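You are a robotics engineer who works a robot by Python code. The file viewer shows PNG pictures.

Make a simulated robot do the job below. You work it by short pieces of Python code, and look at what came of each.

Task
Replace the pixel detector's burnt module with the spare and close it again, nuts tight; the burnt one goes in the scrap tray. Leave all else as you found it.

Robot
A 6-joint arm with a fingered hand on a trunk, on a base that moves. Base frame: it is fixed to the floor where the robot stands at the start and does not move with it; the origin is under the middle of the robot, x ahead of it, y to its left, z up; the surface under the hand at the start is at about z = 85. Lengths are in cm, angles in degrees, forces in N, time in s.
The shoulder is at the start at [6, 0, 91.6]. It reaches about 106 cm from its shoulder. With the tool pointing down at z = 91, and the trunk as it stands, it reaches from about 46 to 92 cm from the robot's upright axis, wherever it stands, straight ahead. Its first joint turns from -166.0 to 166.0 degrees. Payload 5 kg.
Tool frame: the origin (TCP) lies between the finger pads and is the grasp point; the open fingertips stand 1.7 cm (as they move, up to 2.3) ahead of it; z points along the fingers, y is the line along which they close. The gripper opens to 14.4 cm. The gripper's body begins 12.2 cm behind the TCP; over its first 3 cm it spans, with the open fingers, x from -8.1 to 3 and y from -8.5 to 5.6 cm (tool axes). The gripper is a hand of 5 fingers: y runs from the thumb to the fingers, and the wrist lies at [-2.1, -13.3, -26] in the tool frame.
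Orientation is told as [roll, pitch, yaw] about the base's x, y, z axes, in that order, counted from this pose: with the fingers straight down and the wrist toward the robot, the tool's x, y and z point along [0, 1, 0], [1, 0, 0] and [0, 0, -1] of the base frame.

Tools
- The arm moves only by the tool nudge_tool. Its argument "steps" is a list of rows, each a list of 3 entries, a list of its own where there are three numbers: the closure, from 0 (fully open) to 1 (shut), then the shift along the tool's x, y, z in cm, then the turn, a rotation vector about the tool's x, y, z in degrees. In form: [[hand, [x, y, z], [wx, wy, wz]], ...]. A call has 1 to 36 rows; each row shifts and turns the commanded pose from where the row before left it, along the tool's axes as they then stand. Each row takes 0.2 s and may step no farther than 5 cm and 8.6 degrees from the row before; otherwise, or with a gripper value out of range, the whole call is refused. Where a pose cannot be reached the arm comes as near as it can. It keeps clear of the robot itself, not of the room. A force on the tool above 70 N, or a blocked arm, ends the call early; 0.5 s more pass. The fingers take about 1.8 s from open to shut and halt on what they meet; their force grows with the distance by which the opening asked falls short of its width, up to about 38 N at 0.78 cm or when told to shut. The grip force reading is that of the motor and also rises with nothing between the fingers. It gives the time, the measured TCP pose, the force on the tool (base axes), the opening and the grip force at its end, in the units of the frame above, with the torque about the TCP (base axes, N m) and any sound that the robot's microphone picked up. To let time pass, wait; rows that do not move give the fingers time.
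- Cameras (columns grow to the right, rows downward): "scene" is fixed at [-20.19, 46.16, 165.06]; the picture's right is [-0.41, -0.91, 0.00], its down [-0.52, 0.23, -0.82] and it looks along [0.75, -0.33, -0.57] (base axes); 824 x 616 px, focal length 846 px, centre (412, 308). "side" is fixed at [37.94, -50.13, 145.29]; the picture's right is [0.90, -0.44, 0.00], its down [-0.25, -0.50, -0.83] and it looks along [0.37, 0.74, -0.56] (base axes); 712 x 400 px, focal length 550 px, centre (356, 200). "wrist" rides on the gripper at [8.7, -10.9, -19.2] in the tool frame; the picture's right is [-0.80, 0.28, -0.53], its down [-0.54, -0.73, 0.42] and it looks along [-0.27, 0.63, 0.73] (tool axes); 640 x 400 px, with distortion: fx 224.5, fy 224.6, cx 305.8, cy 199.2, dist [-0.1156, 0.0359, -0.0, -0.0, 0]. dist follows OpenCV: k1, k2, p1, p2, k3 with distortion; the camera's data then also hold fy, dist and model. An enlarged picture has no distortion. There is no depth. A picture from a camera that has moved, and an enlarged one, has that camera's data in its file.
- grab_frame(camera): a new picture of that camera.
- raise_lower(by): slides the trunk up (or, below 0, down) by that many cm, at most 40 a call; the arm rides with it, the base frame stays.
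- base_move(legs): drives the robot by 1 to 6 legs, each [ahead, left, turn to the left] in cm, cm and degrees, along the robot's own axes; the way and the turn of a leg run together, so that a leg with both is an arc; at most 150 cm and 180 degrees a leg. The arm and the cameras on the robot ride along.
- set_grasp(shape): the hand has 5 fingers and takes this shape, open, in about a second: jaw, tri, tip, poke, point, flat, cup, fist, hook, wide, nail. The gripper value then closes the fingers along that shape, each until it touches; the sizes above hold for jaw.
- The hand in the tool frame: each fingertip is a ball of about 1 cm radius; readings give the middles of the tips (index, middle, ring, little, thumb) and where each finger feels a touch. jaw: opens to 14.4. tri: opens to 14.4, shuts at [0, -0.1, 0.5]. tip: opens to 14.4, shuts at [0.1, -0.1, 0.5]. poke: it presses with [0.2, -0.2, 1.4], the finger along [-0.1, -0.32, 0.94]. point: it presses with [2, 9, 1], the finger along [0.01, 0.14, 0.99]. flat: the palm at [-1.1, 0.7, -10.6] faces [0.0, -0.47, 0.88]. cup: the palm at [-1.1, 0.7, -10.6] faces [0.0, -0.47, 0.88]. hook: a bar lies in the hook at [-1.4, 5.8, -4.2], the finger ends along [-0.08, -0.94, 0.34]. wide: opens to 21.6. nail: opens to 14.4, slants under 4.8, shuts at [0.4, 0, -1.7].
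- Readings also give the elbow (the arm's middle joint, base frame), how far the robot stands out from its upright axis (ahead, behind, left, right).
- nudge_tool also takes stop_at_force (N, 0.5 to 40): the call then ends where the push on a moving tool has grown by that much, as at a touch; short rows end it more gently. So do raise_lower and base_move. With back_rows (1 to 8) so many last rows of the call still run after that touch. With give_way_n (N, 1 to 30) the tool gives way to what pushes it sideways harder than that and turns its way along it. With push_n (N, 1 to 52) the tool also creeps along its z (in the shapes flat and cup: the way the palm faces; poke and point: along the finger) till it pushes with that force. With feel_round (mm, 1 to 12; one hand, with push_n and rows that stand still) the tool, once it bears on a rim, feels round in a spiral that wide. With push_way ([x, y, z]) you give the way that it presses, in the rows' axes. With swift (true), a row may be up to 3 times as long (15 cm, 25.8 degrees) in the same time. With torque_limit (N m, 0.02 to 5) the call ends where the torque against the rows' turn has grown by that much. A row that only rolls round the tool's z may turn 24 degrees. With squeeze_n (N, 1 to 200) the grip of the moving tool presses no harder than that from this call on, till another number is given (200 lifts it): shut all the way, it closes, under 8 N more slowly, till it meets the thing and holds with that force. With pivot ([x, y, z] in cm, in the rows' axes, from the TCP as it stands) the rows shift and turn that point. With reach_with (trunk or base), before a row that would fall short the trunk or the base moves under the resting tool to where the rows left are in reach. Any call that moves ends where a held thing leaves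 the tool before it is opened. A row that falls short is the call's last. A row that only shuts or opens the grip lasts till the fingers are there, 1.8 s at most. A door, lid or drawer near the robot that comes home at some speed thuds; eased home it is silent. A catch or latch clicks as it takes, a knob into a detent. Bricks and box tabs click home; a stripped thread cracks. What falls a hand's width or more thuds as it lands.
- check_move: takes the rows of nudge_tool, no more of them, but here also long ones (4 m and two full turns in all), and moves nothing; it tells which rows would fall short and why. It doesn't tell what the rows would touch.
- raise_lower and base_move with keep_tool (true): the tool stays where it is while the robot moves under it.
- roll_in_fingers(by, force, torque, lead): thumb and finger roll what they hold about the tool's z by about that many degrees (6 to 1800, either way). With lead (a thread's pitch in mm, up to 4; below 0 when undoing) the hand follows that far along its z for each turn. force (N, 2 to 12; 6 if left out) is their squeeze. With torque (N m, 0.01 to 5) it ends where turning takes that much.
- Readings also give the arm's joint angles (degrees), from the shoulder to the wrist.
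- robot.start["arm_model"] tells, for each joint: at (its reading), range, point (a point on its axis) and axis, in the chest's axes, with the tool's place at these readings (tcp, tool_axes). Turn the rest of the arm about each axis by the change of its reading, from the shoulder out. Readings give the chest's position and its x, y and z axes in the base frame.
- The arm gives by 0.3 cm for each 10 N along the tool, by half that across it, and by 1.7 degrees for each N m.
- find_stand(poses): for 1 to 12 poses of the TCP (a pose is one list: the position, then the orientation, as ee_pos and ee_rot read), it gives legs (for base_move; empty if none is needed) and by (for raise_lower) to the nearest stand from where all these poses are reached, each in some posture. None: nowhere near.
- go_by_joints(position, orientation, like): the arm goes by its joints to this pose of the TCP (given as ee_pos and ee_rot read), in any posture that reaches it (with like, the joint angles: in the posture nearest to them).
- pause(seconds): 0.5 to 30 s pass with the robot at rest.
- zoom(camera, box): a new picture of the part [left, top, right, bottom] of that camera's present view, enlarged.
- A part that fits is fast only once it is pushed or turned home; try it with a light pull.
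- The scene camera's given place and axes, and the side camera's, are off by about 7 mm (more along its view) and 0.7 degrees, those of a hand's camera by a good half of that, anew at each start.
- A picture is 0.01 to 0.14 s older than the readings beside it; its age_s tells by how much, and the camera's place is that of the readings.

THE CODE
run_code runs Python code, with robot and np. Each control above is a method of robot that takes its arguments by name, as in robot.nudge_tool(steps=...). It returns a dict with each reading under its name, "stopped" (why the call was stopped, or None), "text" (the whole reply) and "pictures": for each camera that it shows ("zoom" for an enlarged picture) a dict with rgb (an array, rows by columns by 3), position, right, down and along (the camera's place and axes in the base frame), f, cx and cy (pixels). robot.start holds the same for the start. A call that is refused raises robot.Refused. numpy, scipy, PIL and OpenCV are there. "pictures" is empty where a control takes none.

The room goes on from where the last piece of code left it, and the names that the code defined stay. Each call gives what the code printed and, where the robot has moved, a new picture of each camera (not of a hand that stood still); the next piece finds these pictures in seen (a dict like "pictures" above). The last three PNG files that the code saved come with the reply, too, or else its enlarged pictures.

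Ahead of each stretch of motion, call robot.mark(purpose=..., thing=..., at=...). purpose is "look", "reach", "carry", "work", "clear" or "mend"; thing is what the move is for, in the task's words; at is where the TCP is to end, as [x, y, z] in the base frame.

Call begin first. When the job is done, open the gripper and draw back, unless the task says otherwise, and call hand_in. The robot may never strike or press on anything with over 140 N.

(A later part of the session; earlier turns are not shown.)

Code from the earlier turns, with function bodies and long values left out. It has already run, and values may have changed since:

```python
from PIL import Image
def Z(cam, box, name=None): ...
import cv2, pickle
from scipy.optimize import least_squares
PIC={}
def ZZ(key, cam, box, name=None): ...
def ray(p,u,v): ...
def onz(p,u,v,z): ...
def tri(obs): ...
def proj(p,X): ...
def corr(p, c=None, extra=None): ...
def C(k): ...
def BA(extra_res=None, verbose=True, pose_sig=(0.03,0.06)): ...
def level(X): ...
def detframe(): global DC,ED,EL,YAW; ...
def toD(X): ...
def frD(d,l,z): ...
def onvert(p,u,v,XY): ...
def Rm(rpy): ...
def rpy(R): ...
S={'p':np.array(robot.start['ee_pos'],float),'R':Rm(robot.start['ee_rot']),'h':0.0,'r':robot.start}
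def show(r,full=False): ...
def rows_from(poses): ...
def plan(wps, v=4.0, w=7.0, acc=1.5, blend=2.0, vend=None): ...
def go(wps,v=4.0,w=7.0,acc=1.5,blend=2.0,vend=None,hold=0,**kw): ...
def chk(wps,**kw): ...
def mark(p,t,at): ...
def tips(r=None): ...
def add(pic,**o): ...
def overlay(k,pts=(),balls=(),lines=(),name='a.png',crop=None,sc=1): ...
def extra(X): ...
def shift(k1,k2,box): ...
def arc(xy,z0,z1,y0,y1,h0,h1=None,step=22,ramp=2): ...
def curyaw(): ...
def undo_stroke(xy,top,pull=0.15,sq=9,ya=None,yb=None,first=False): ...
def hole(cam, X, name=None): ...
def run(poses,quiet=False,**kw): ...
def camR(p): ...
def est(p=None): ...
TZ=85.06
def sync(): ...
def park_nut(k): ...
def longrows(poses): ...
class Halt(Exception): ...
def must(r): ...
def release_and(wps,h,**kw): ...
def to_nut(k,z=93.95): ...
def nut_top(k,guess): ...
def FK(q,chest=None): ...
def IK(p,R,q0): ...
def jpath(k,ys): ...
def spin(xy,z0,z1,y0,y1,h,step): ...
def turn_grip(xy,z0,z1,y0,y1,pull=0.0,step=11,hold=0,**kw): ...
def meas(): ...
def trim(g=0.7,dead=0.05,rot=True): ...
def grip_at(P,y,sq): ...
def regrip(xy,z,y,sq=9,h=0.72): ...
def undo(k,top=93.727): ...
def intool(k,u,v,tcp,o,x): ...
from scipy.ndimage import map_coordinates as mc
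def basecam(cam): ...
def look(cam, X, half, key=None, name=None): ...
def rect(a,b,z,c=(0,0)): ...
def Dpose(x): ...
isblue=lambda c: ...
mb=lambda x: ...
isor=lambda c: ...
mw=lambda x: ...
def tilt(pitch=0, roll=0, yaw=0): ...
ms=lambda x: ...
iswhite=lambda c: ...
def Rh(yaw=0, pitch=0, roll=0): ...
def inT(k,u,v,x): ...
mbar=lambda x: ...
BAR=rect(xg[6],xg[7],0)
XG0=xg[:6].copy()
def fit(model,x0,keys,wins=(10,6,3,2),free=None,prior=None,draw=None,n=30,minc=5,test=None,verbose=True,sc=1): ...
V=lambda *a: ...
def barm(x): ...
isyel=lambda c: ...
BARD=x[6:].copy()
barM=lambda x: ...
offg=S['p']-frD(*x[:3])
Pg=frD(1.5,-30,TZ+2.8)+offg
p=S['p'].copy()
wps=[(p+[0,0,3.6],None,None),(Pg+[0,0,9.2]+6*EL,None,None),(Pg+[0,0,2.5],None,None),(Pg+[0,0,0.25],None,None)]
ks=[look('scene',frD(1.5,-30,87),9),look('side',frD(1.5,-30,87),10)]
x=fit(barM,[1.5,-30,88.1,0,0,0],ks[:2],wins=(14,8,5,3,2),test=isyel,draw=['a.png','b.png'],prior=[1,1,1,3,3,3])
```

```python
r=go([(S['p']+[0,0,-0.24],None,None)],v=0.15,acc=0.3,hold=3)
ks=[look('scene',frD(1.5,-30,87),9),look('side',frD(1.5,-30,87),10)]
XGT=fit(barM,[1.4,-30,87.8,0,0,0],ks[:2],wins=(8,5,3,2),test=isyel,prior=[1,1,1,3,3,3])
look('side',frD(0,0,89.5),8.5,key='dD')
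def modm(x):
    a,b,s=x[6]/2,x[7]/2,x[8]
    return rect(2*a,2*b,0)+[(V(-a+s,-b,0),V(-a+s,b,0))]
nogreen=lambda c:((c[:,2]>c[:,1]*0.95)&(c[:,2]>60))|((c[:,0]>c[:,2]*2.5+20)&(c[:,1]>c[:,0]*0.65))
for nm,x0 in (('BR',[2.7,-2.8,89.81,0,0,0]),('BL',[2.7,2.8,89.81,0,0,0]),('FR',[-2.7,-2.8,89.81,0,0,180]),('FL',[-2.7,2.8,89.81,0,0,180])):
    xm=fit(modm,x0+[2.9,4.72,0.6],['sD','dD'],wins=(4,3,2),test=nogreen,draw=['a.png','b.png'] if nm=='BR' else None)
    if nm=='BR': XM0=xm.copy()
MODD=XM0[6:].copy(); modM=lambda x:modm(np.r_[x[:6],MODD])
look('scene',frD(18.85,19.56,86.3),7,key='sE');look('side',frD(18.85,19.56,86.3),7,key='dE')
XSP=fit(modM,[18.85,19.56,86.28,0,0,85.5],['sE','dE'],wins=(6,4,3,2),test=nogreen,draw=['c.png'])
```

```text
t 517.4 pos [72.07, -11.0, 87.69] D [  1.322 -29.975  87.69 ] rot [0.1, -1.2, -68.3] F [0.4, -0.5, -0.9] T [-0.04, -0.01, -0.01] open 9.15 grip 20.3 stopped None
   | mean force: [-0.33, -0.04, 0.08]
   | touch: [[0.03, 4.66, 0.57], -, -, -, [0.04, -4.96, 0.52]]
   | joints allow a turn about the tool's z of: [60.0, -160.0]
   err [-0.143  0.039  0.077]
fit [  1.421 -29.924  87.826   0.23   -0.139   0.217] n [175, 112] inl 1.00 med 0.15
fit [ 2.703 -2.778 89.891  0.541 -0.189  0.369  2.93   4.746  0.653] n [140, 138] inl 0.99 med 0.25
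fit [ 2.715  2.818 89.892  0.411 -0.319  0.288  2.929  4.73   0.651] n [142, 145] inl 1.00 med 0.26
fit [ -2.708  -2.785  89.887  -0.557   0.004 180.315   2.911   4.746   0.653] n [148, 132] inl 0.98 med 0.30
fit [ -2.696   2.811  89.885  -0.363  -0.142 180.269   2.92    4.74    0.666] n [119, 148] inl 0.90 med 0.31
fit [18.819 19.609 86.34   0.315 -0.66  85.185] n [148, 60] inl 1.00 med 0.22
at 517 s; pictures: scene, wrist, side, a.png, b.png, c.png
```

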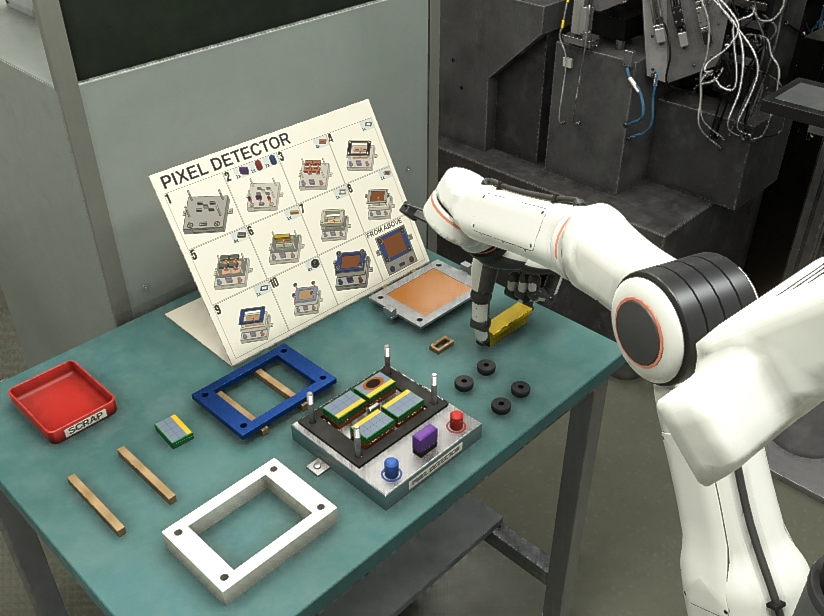

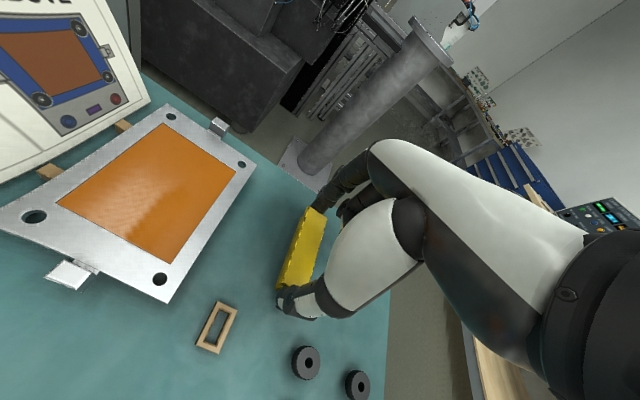

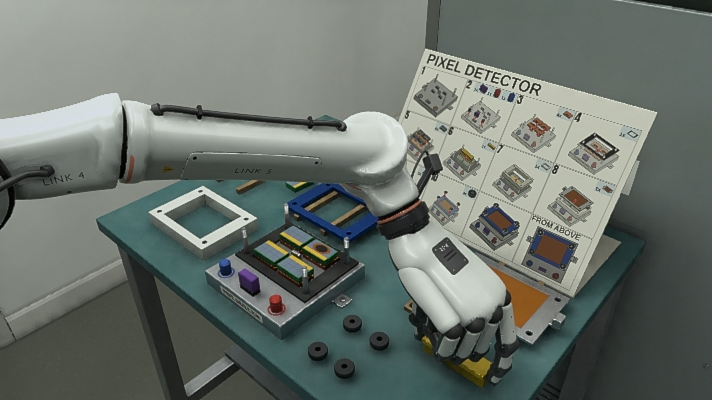

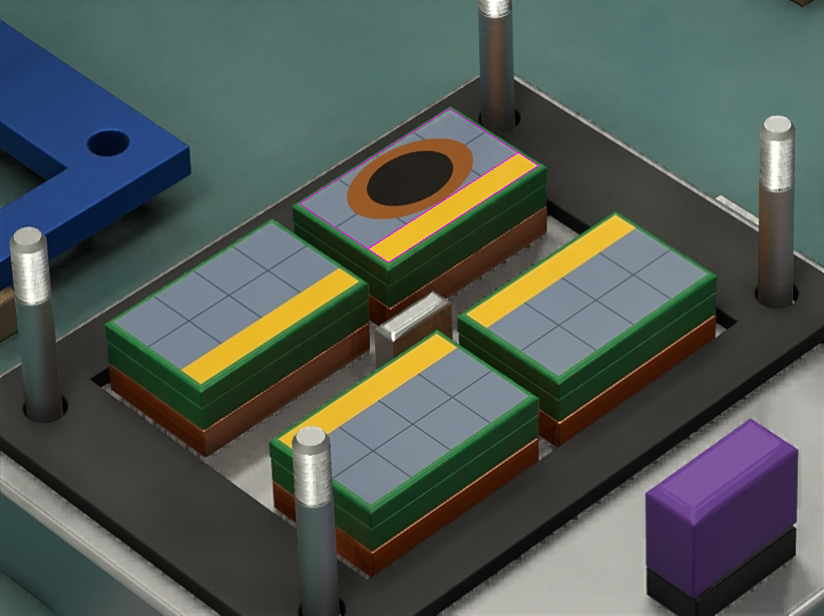

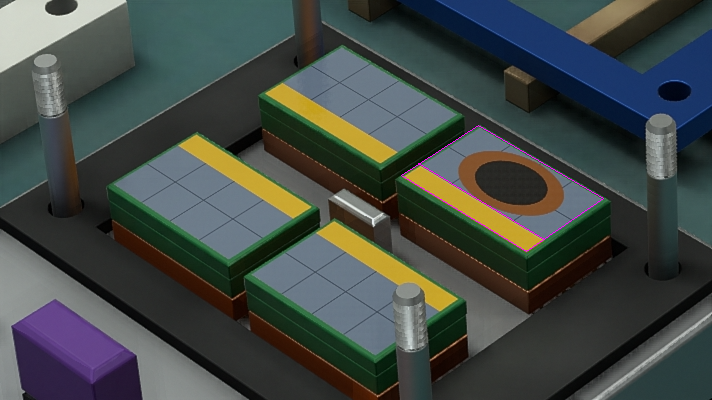

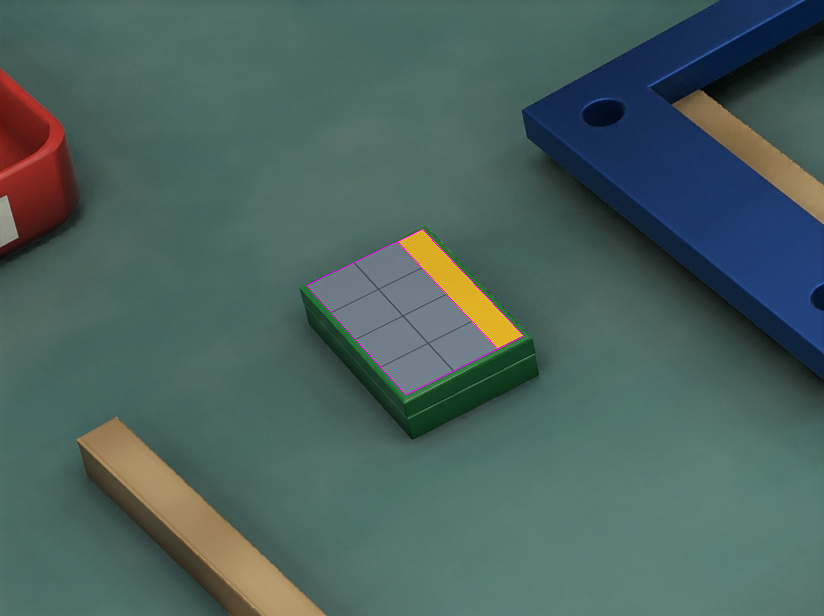

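```python
print(trim()); PGT=S['p'].copy()
P=frD(2.7,-2.8,94.0); mark('reach','burnt module',frD(2.7,-2.8,90.6))
p=S['p'].copy()
r=release_and([(p+[0,0,4],None,0.22),(p+[0,0,10.5]+3*EL,Rh(-75),0.35),(P+[0,0,4],Rh(-5),0.70),(P,Rh(0),0.70)],0.22,w=8.3,acc=1.0,vend=0.6,blend=1.5,hold=2)
print(r['fingertips']); print(trim())
look('scene',frD(2.7,-2.8,92.5),9,key='sF',name='a.png');look('side',frD(2.7,-2.8,92.5),9,key='dF',name='b.png');look('wrist',frD(2.7,-2.8,91.5),8,key='wF',name='c.png')
```

```text
(array([-0.15,  0.01,  0.02]), array([0.14, 0.03, 0.06]))
t 522.9 pos [63.15, 14.66, 93.93] D [ 2.499 -2.835 93.93 ] rot [-0.3, 0.0, 22.0] F [-0.5, -0.2, 0.0] T [0.03, 0.02, 0.0] open 3.95 grip 0.1 stopped None
   | mean force: [-0.44, 0.22, -0.15]
   | joints allow a turn about the tool's z of: [130.0, -100.0]
   err [-0.174 -0.107 -0.07 ]
[[0.35, 3.07, -1.58], [-1.22, -0.45, -6.79], [-3.47, -1.0, -7.85], [-5.15, -1.23, -8.72], [0.11, -3.3, -1.79]]
(array([-0.17, -0.03, -0.14]), array([-0.22, -0.08,  0.34]))
at 523 s; pictures: scene, wrist, side, a.png, b.png, c.png
```

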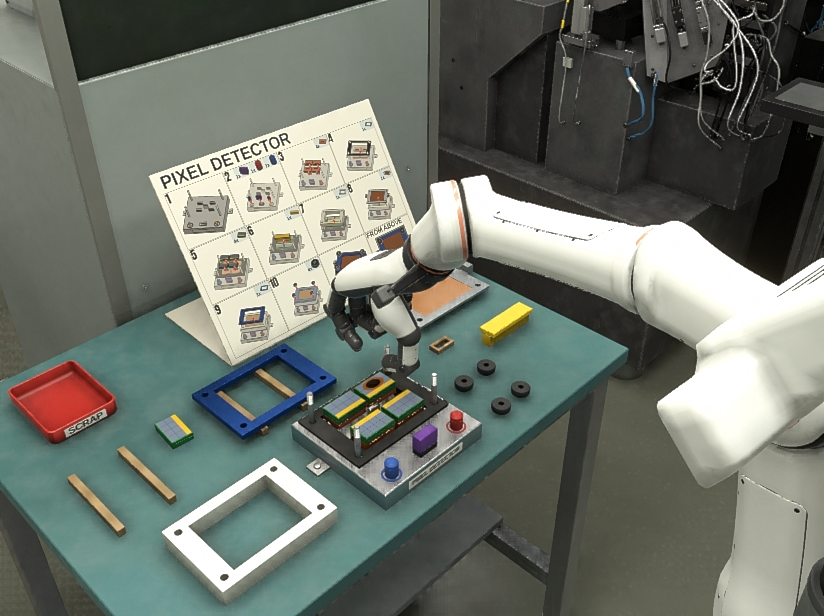

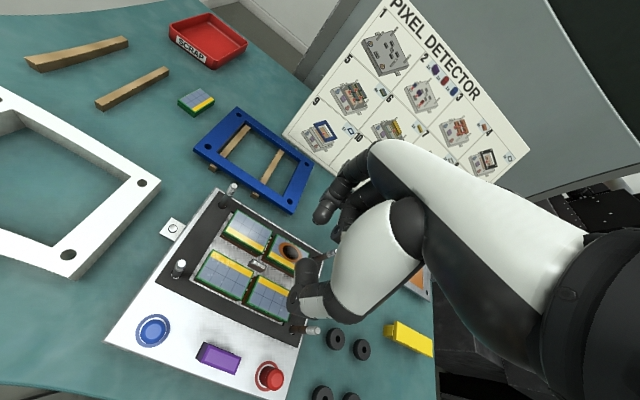

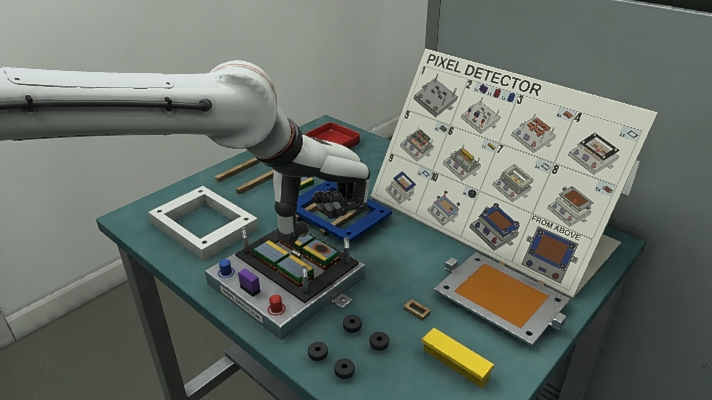

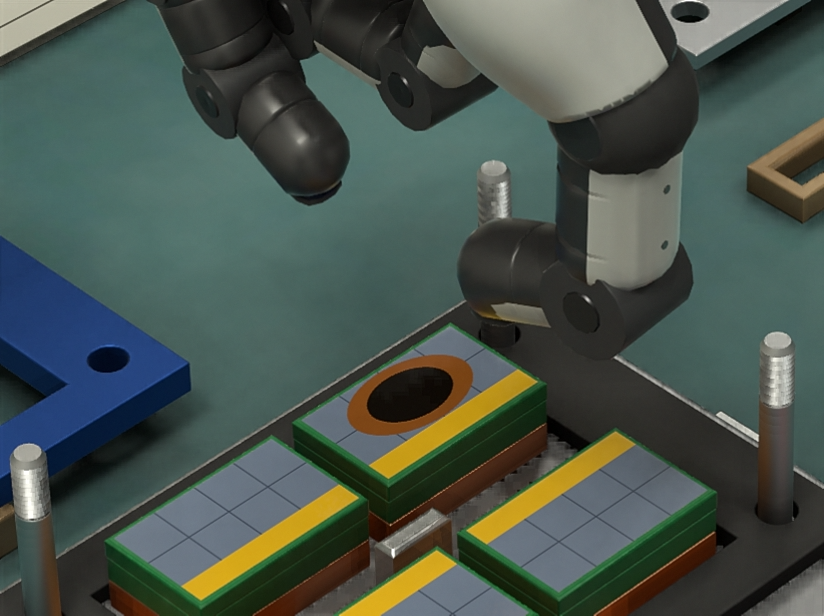

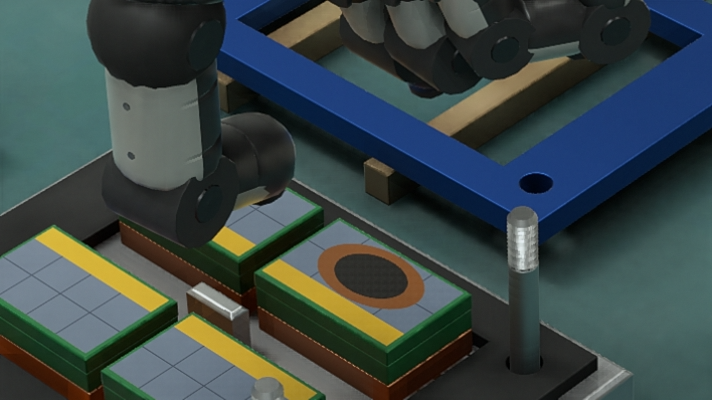

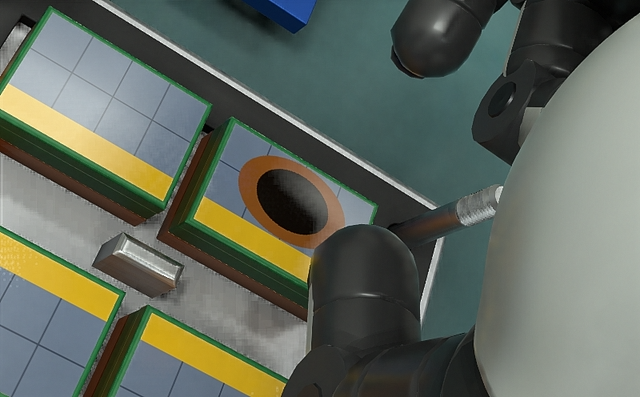

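```python
r=robot.set_grasp(shape='tip'); show(r); S['h']=0.0
P=frD(3.0,-2.8,91.9)
r=must(go([(P+[0,0,1.2],Rh(0),0.70),(P,Rh(0),0.735)],acc=1.0,vend=0.4,blend=0.5,hold=4)); print(r['fingertips'],[toD(t) for t in tips()[[0,4]]], toD(est()[0]))
look('scene',frD(2.0,-2.8,90.5),6,key='sF',name='a.png');look('side',frD(2.0,-2.8,90.5),6,key='dF',name='b.png');look('wrist',frD(2.0,-2.8,90.5),6,key='wF',name='c.png')
```

```text
t 523.8 pos [63.16, 14.65, 93.94] D [ 2.504 -2.848 93.94 ] rot [-0.3, 0.0, 22.0] F [0.2, 0.1, -0.4] T [0.03, 0.02, 0.02] open 13.5 grip 0.0 stopped None
t 534.2 pos [63.81, 14.72, 91.92] D [ 3.134 -3.023 91.92 ] rot [-0.3, 0.0, 22.0] F [-0.6, 0.6, 0.4] T [0.03, -0.01, -0.01] open 3.65 grip 0.2 stopped None
   | mean force: [0.23, 0.09, 0.18]
   | joints allow a turn about the tool's z of: [140.0, -100.0]
   err [ 0.207 -0.157  0.02 ]
[[-0.03, 2.88, 0.57], [-1.22, -0.45, -6.79], [-3.47, -1.0, -7.85], [-5.16, -1.12, -8.78], [-0.03, -3.05, 0.38]] [array([ 6.014, -3.038, 91.35 ]), array([ 0.085, -3.073, 91.54 ])] [ 3.211 -3.185 91.849]
at 534 s; pictures: scene, wrist, side, a.png, b.png, c.png
```

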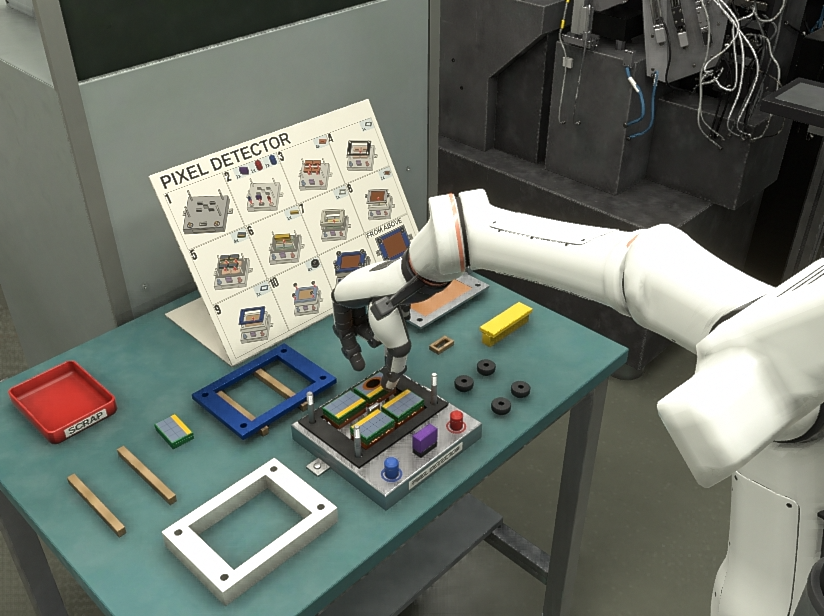

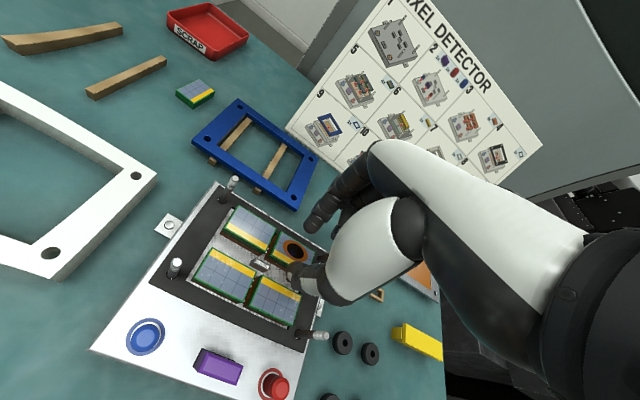

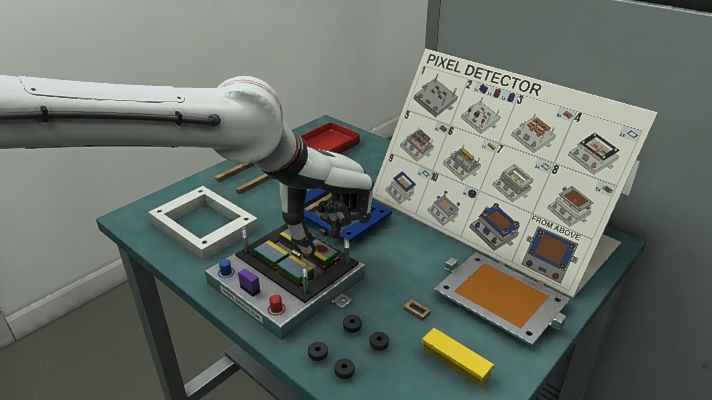

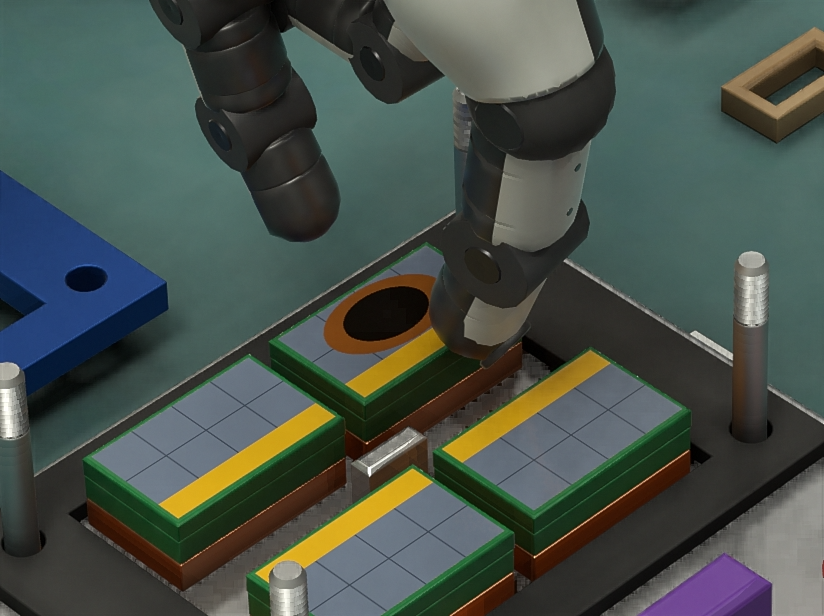

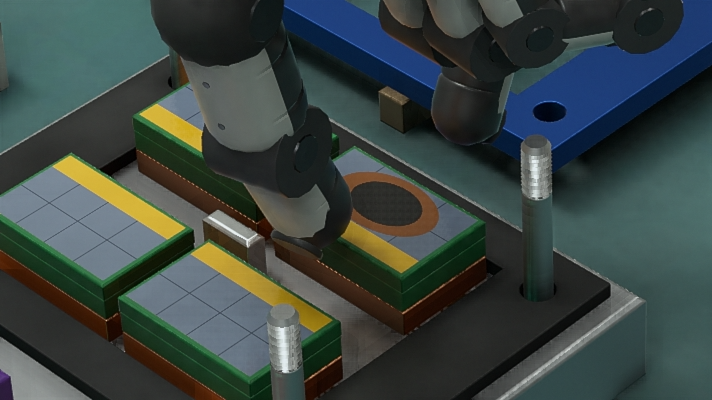

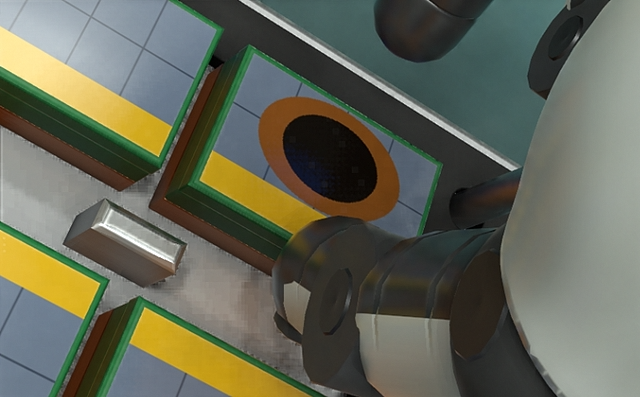

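```python
X,e=tri([(C('sF'),477,313),(C('dF'),310,208)]); print('thumb ball',toD(X),e)
X,e=tri([(C('sF'),299,199),(C('dF'),469,110)]); print('index ball',toD(X),e)
# wrist camera's true place from the modules' edges
xw_=fit(modM,XM0[:6],['wF'],wins=(12,6,4,3,2),test=nogreen,free=[0,1,2,5],prior=[1,1,1,1,1,1])
print('module as the wrist camera sees it, minus true',xw_-XM0[:6])
T=tips()
def nail(c,sl,up=0.95,dn=1.05,w=0.75,o=1.03):
    a=np.radians(sl); ax=np.sin(a)*ED-np.cos(a)*V(0,0,1); nr=-np.cos(a)*ED-np.sin(a)*V(0,0,1)
    t=np.linspace(0,2*np.pi,30); return [c+o*nr+ax*((dn-up)/2+(dn+up)/2*np.cos(s))+EL*w*np.sin(s) for s in t]
cT=frD(0.12,-3.08,91.5)
for k,n,cr in (('sF','a',(380,200,620,400)),('dF','b',(200,100,400,290)),('wF','c',(230,190,430,390))):
    overlay(k,balls=[(cT,1.0)],lines=[nail(cT,33,0.45,1.15)],name=n+'.png',crop=cr,sc=3)
```

```text
thumb ball [ 0.168 -2.952 91.471] [0.017, 0.017]
index ball [ 6.108 -2.998 91.382] [0.014, 0.014]
fit [ 2.9   -3.017 89.633  0.541 -0.189  0.216] n [104] inl 1.00 med 0.01
module as the wrist camera sees it, minus true [ 0.196 -0.239 -0.258  0.     0.    -0.153]
at 534 s; pictures: a.png, b.png, c.png
```

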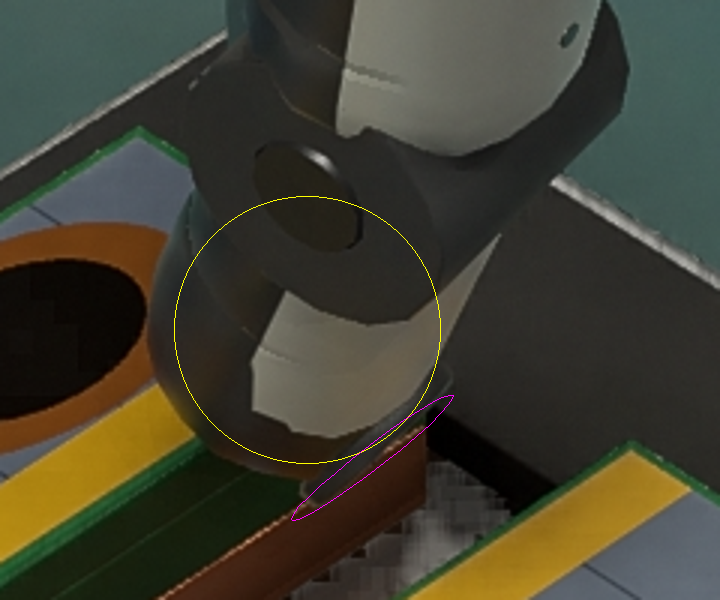

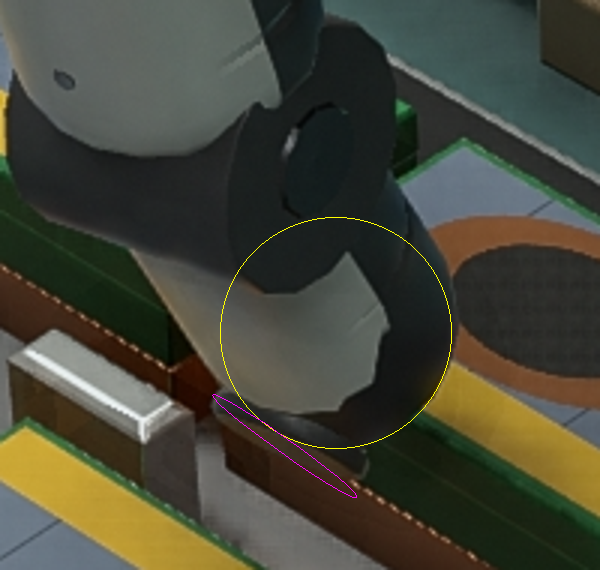

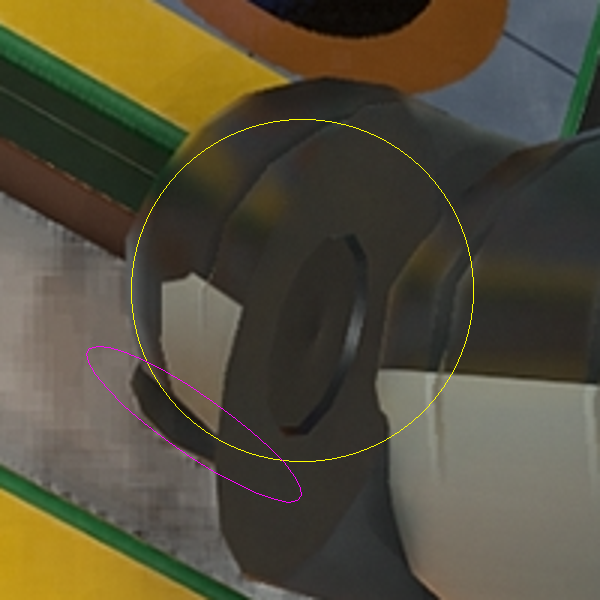

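```python
p=S['p'].copy()
r=go([(p+[0,0,-0.4]-0.07*ED+0.15*EL,None,None),(p+[0,0,-1.68]-0.07*ED+0.15*EL,None,None)],v=0.3,acc=0.2,vend=0.1,blend=0.2,hold=3,stop_at_force=3.5)
print(r['fingertips'],[toD(t) for t in tips()[[0,4]]], toD(est()[0]))
look('scene',frD(2.0,-2.8,90.5),6,key='sF',name='a.png');look('side',frD(2.0,-2.8,90.5),6,key='dF',name='b.png');look('wrist',frD(2.0,-2.8,90),6,key='wF',name='c.png')
```

```text
t 536.6 pos [63.71, 14.89, 90.29] D [ 3.104 -2.828 90.29 ] rot [-0.3, 0.0, 22.0] F [-0.4, 0.1, -1.2] T [0.01, 0.02, -0.02] open 3.64 grip 0.1 stopped None
   | mean force: [-0.2, -0.27, 0.5]
   | touch: [-, -, -, -, [0.03, -2.52, 0.48]]
   | joints allow a turn about the tool's z of: [140.0, -100.0]
   err [ 0.227 -0.101  0.07 ]
[[-0.03, 2.88, 0.57], [-1.22, -0.45, -6.79], [-3.47, -1.0, -7.85], [-5.16, -1.12, -8.78], [0.07, -3.15, 0.42]] [array([ 5.984, -2.843, 89.72 ]), array([-0.046, -2.779, 89.87 ])] [ 3.031 -3.007 90.202]
at 537 s; pictures: scene, wrist, side, a.png, b.png, c.png
```

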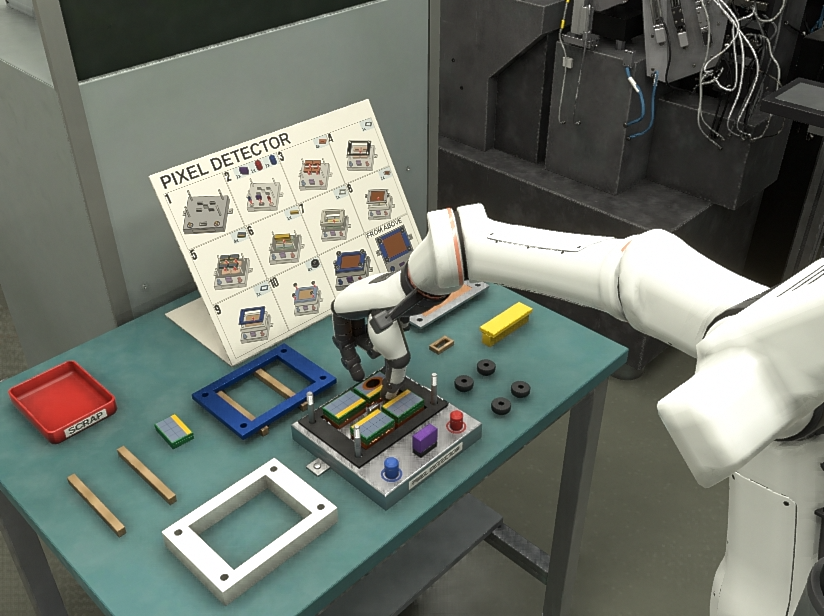

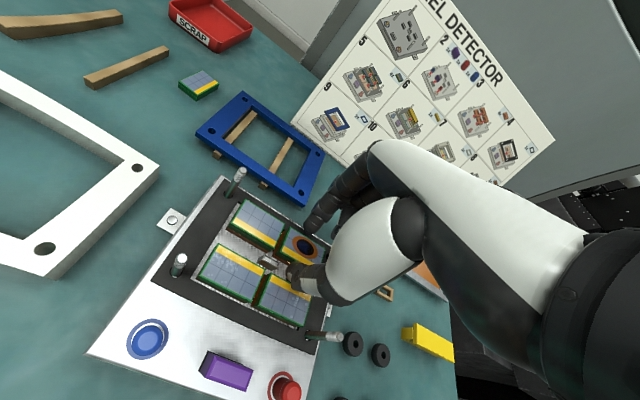

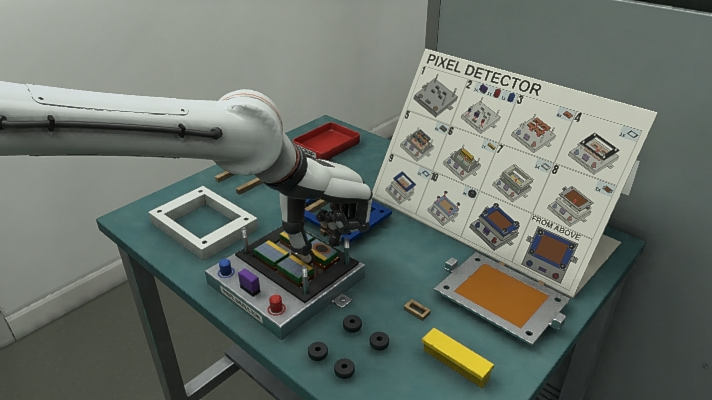

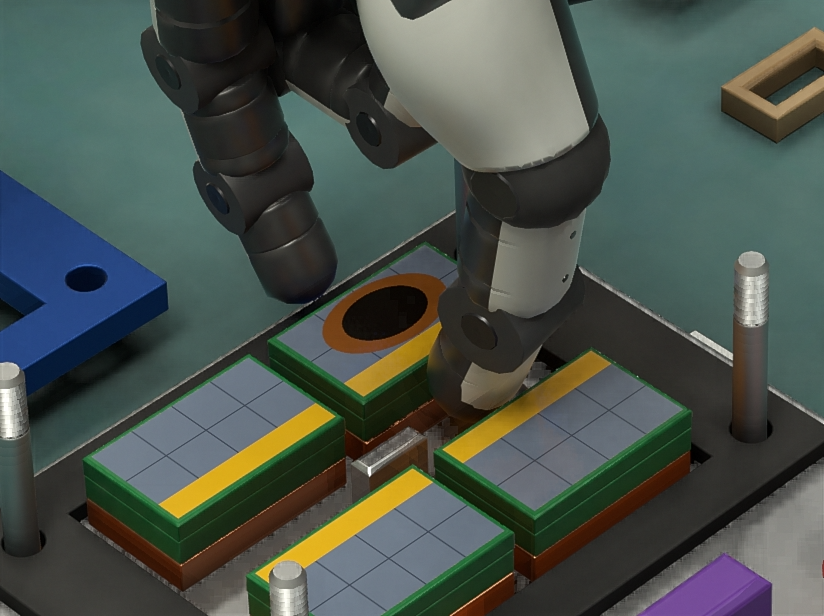

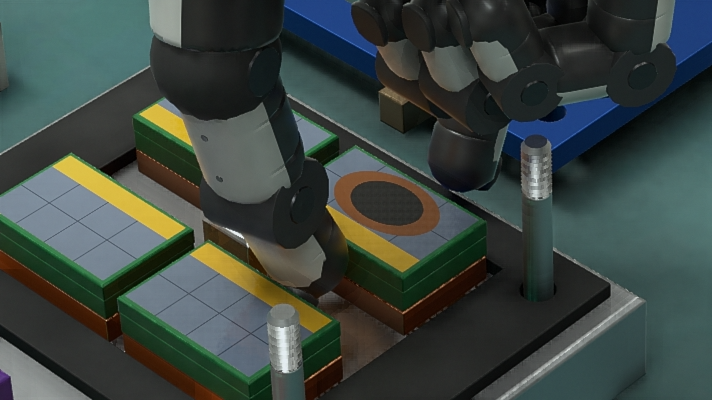

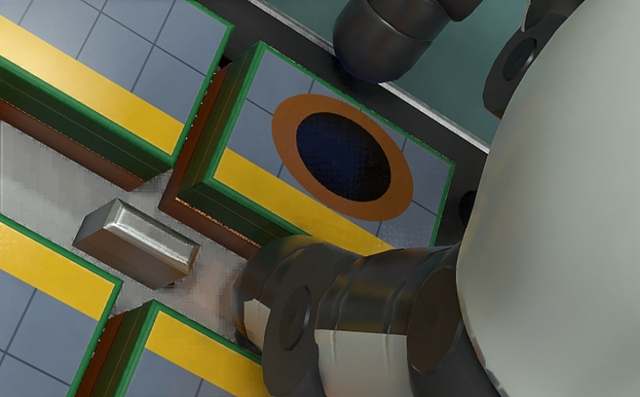

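```python
p=S['p'].copy(); R=S['R'].copy()
r=must(run([(p-0.1*ED,R,1.0),(p-0.22*ED,R,1.0)]+[(p-0.3*ED+[0,0,-0.08],R,1.0)]*4,squeeze_n=16)); print(r['fingertips'],[toD(t) for t in tips()[[0,4]]])
mark('carry','burnt module',frD(32,26,88))
for i in range(6):
    r=must(run([(S['p']+[0,0,0.08],R,1.0)]+[(S['p']+[0,0,0.16],R,1.0)]*3,stop_at_force=25))
    if 'heard' in r['text'] or (i>1 and r['mean force'][2]>-1): break
look('scene',frD(2.0,-2.8,90.5),6,key='sF',name='a.png');look('side',frD(2.0,-2.8,90.5),6,key='dF',name='b.png');look('wrist',frD(2.0,-2.8,90),6,key='wF',name='c.png')
```

```text
t 538.3 pos [63.51, 14.84, 90.33] D [ 2.9  -2.8  90.33] rot [-0.3, 0.0, 22.0] F [3.0, 2.2, 1.0] T [-0.01, 0.0, 0.01] open 2.78 grip 16.5 stopped None
   | mean force: [2.23, 1.0, 0.83]
   | touch: [[0.12, 1.32, 0.6], -, -, -, [0.02, -1.86, 0.48]]
   | joints allow a turn about the tool's z of: [140.0, -100.0]
   err [ 0.306 -0.04   0.19 ]
[[0.07, 2.02, 0.57], [-1.2, -0.36, -7.76], [-3.47, -0.92, -8.87], [-5.2, -0.91, -9.71], [0.01, -2.64, 0.34]] [array([ 4.919, -2.721, 89.76 ]), array([ 0.26 , -2.808, 89.99 ])]
t 539.2 pos [63.47, 14.84, 90.36] D [ 2.863 -2.786 90.36 ] rot [-0.3, 0.0, 22.0] F [4.1, 2.1, -0.4] T [0.02, -0.04, -0.05] open 2.78 grip 16.1 stopped None
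   | mean force: [2.92, 1.87, 0.15]
   | touch: [[0.14, 1.27, 0.62], -, -, -, [0.03, -1.81, 0.53]]
   | joints allow a turn about the tool's z of: [140.0, -100.0]
   err [ 0.266 -0.04   0.06 ]
t 540.2 pos [63.49, 14.75, 90.36] D [ 2.848 -2.877 90.36 ] rot [-0.2, 0.0, 22.0] F [3.5, 1.9, -1.1] T [0.02, -0.01, -0.04] open 2.79 grip 15.7 stopped None
   | mean force: [3.49, 2.12, -0.63]
   | touch: [[0.02, 1.4, 0.65], -, -, -, [0.01, -1.79, 0.61]]
   | joints allow a turn about the tool's z of: [140.0, -100.0]
   err [ 0.286 -0.13  -0.1  ]
t 541.4 pos [63.48, 14.96, 90.71] D [ 2.916 -2.678 90.71 ] rot [-0.3, 0.0, 22.0] F [2.4, -0.1, -0.7] T [0.01, -0.02, -0.01] open 2.56 grip 16.4 stopped None
   | mean force: [2.44, 0.78, -0.78]
   | touch: [[0.08, 1.27, 0.62], -, -, -, [0.03, -1.95, 0.74]]
   | joints allow a turn about the tool's z of: [140.0, -100.0]
   err [0.276 0.08  0.09 ]
at 541 s; pictures: scene, wrist, side, a.png, b.png, c.png
```

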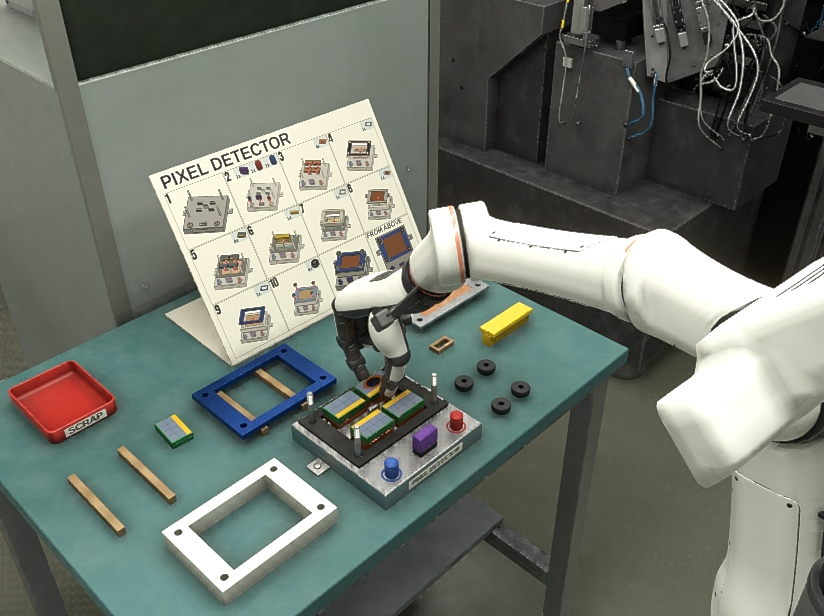

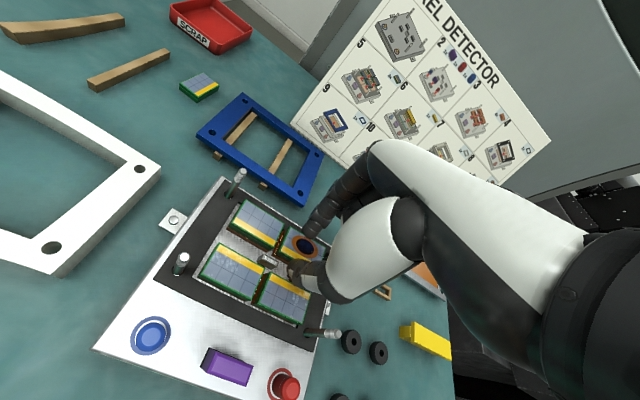

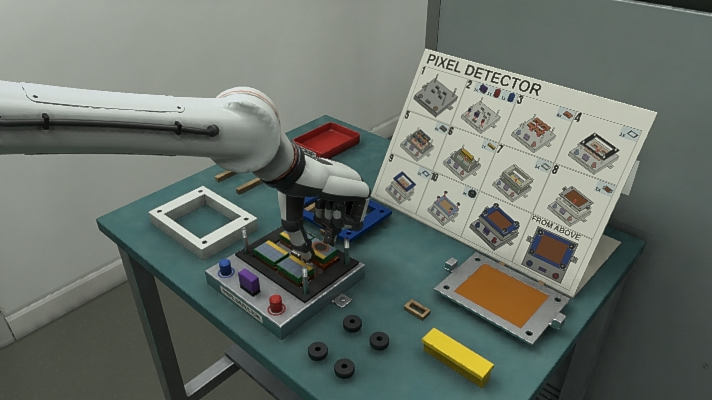

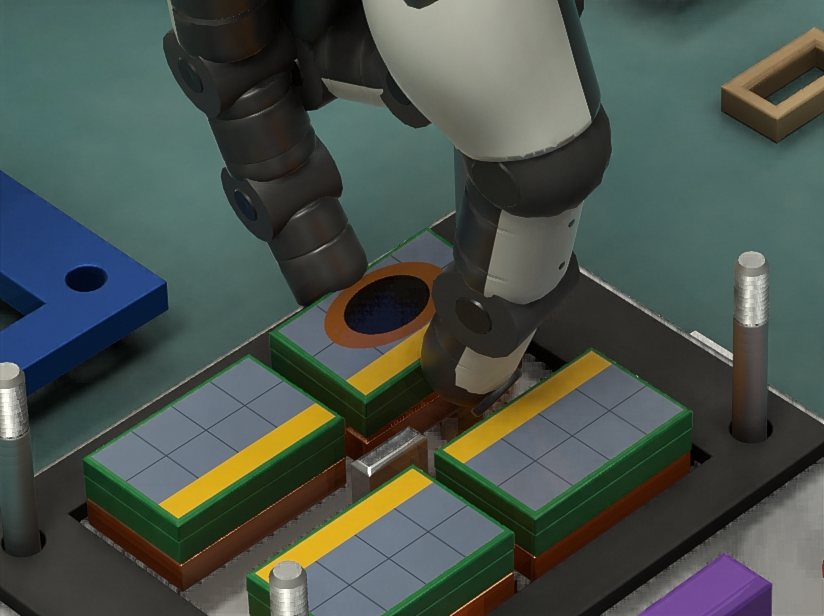

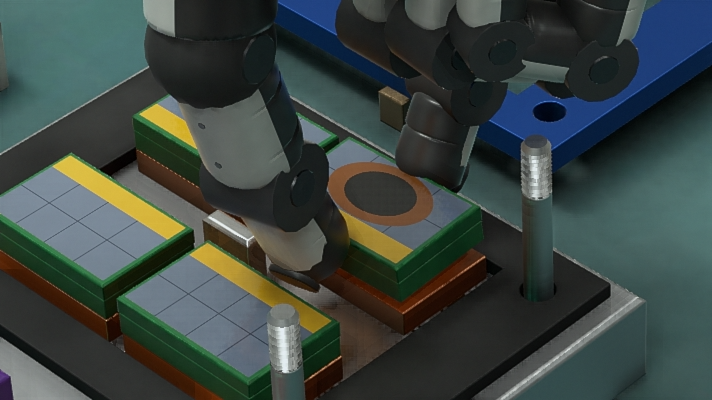

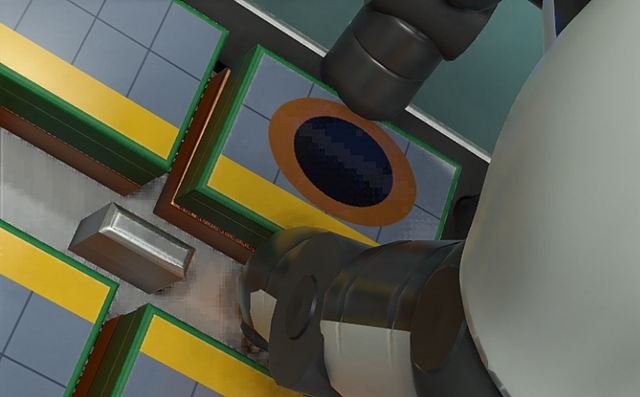

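```python
print(S['r']['fingertips'])
x=fit(modM,XM0[:6]+[-0.05,0,0.28,0,-6,0],['sF','dF'],wins=(8,5,3,2),test=nogreen,draw=['a.png','b.png'])
for nm,x0 in (('FR',[-2.708,-2.785,89.887,-0.557,0,180.3]),):
    fit(modM,x0,['sF','dF'],wins=(4,3,2),test=nogreen)
```

```text
[[0.01, 1.99, 0.59], [-1.16, -0.29, -8.34], [-3.61, -0.54, -9.37], [-5.35, -0.73, -10.0], [-0.06, -2.72, 0.42]]
fit [ 2.588 -2.707 90.246 -1.77  -3.891  0.194] n [82, 82] inl 0.94 med 0.04
fit [ -2.752  -2.781  89.881  -0.525  -0.239 180.403] n [148, 122] inl 0.98 med 0.25
at 541 s; pictures: a.png, b.png
```

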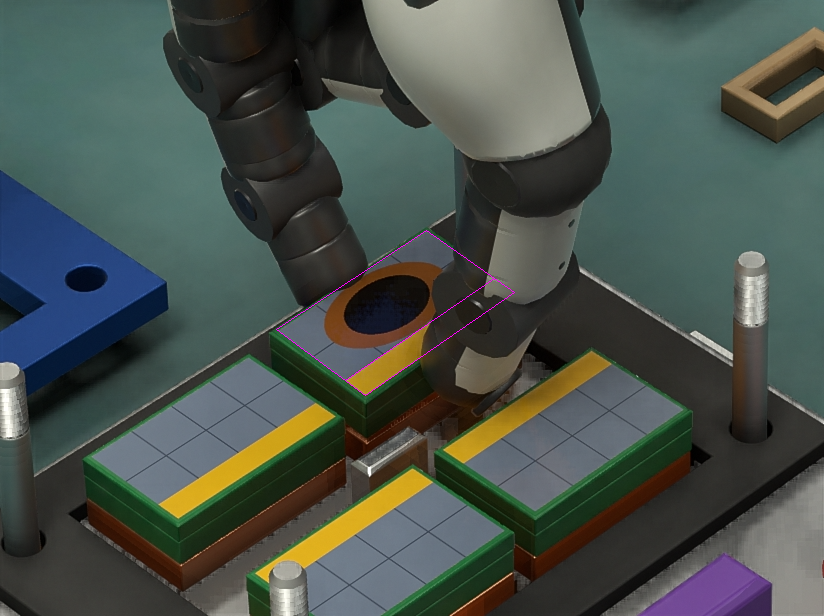

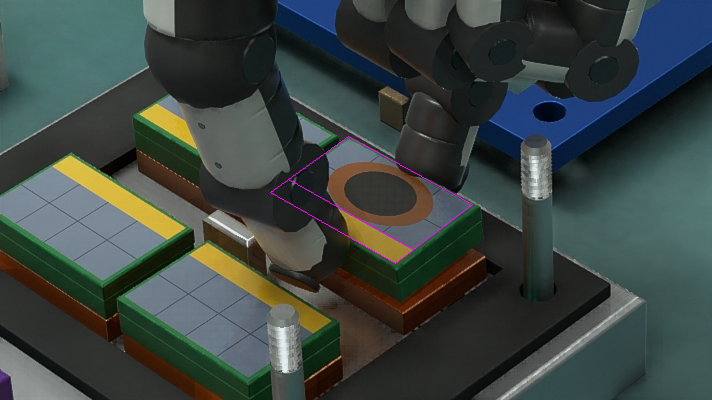

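```python
p=S['p'].copy()
r=must(go([(p+0.15*ED+[0,0,0.15],None,None),(p+0.18*ED+[0,0,1.7],None,None)],v=0.3,acc=0.15,vend=0.4,blend=0.1,hold=2,stop_at_force=10,squeeze_n=10))
print(r['fingertips'])
look('scene',frD(2.0,-2.8,90.5),6,key='sF');look('side',frD(2.0,-2.8,90.5),6,key='dF');look('wrist',frD(2.0,-2.8,91),6,key='wF',name='c.png')
x=fit(modM,x+[0.2,0,1.68,0,0,0],['sF','dF'],wins=(12,8,5,3,2),test=nogreen,draw=['a.png','b.png'])
```

```text
t 543.3 pos [63.46, 14.86, 92.3] D [ 2.861 -2.763 92.3  ] rot [-0.3, 0.0, 22.0] F [-0.5, -0.4, -0.2] T [-0.01, 0.01, 0.02] open 2.73 grip 10.1 stopped None
   | mean force: [0.56, 0.16, -0.11]
   | touch: [[0.09, 1.31, 0.55], -, -, -, [0.05, -1.9, 0.69]]
   | joints allow a turn about the tool's z of: [140.0, -100.0]
   err [ 0.089 -0.087 -0.02 ]
[[0.01, 1.99, 0.59], [-1.32, -0.29, -8.39], [-3.61, -0.54, -9.37], [-5.35, -0.73, -10.0], [0.12, -2.86, 0.42]]
fit [ 2.545 -2.68  91.846  0.527 -3.423  0.081] n [88, 79] inl 0.90 med 0.21
at 543 s; pictures: scene, wrist, side, c.png, a.png, b.png
```

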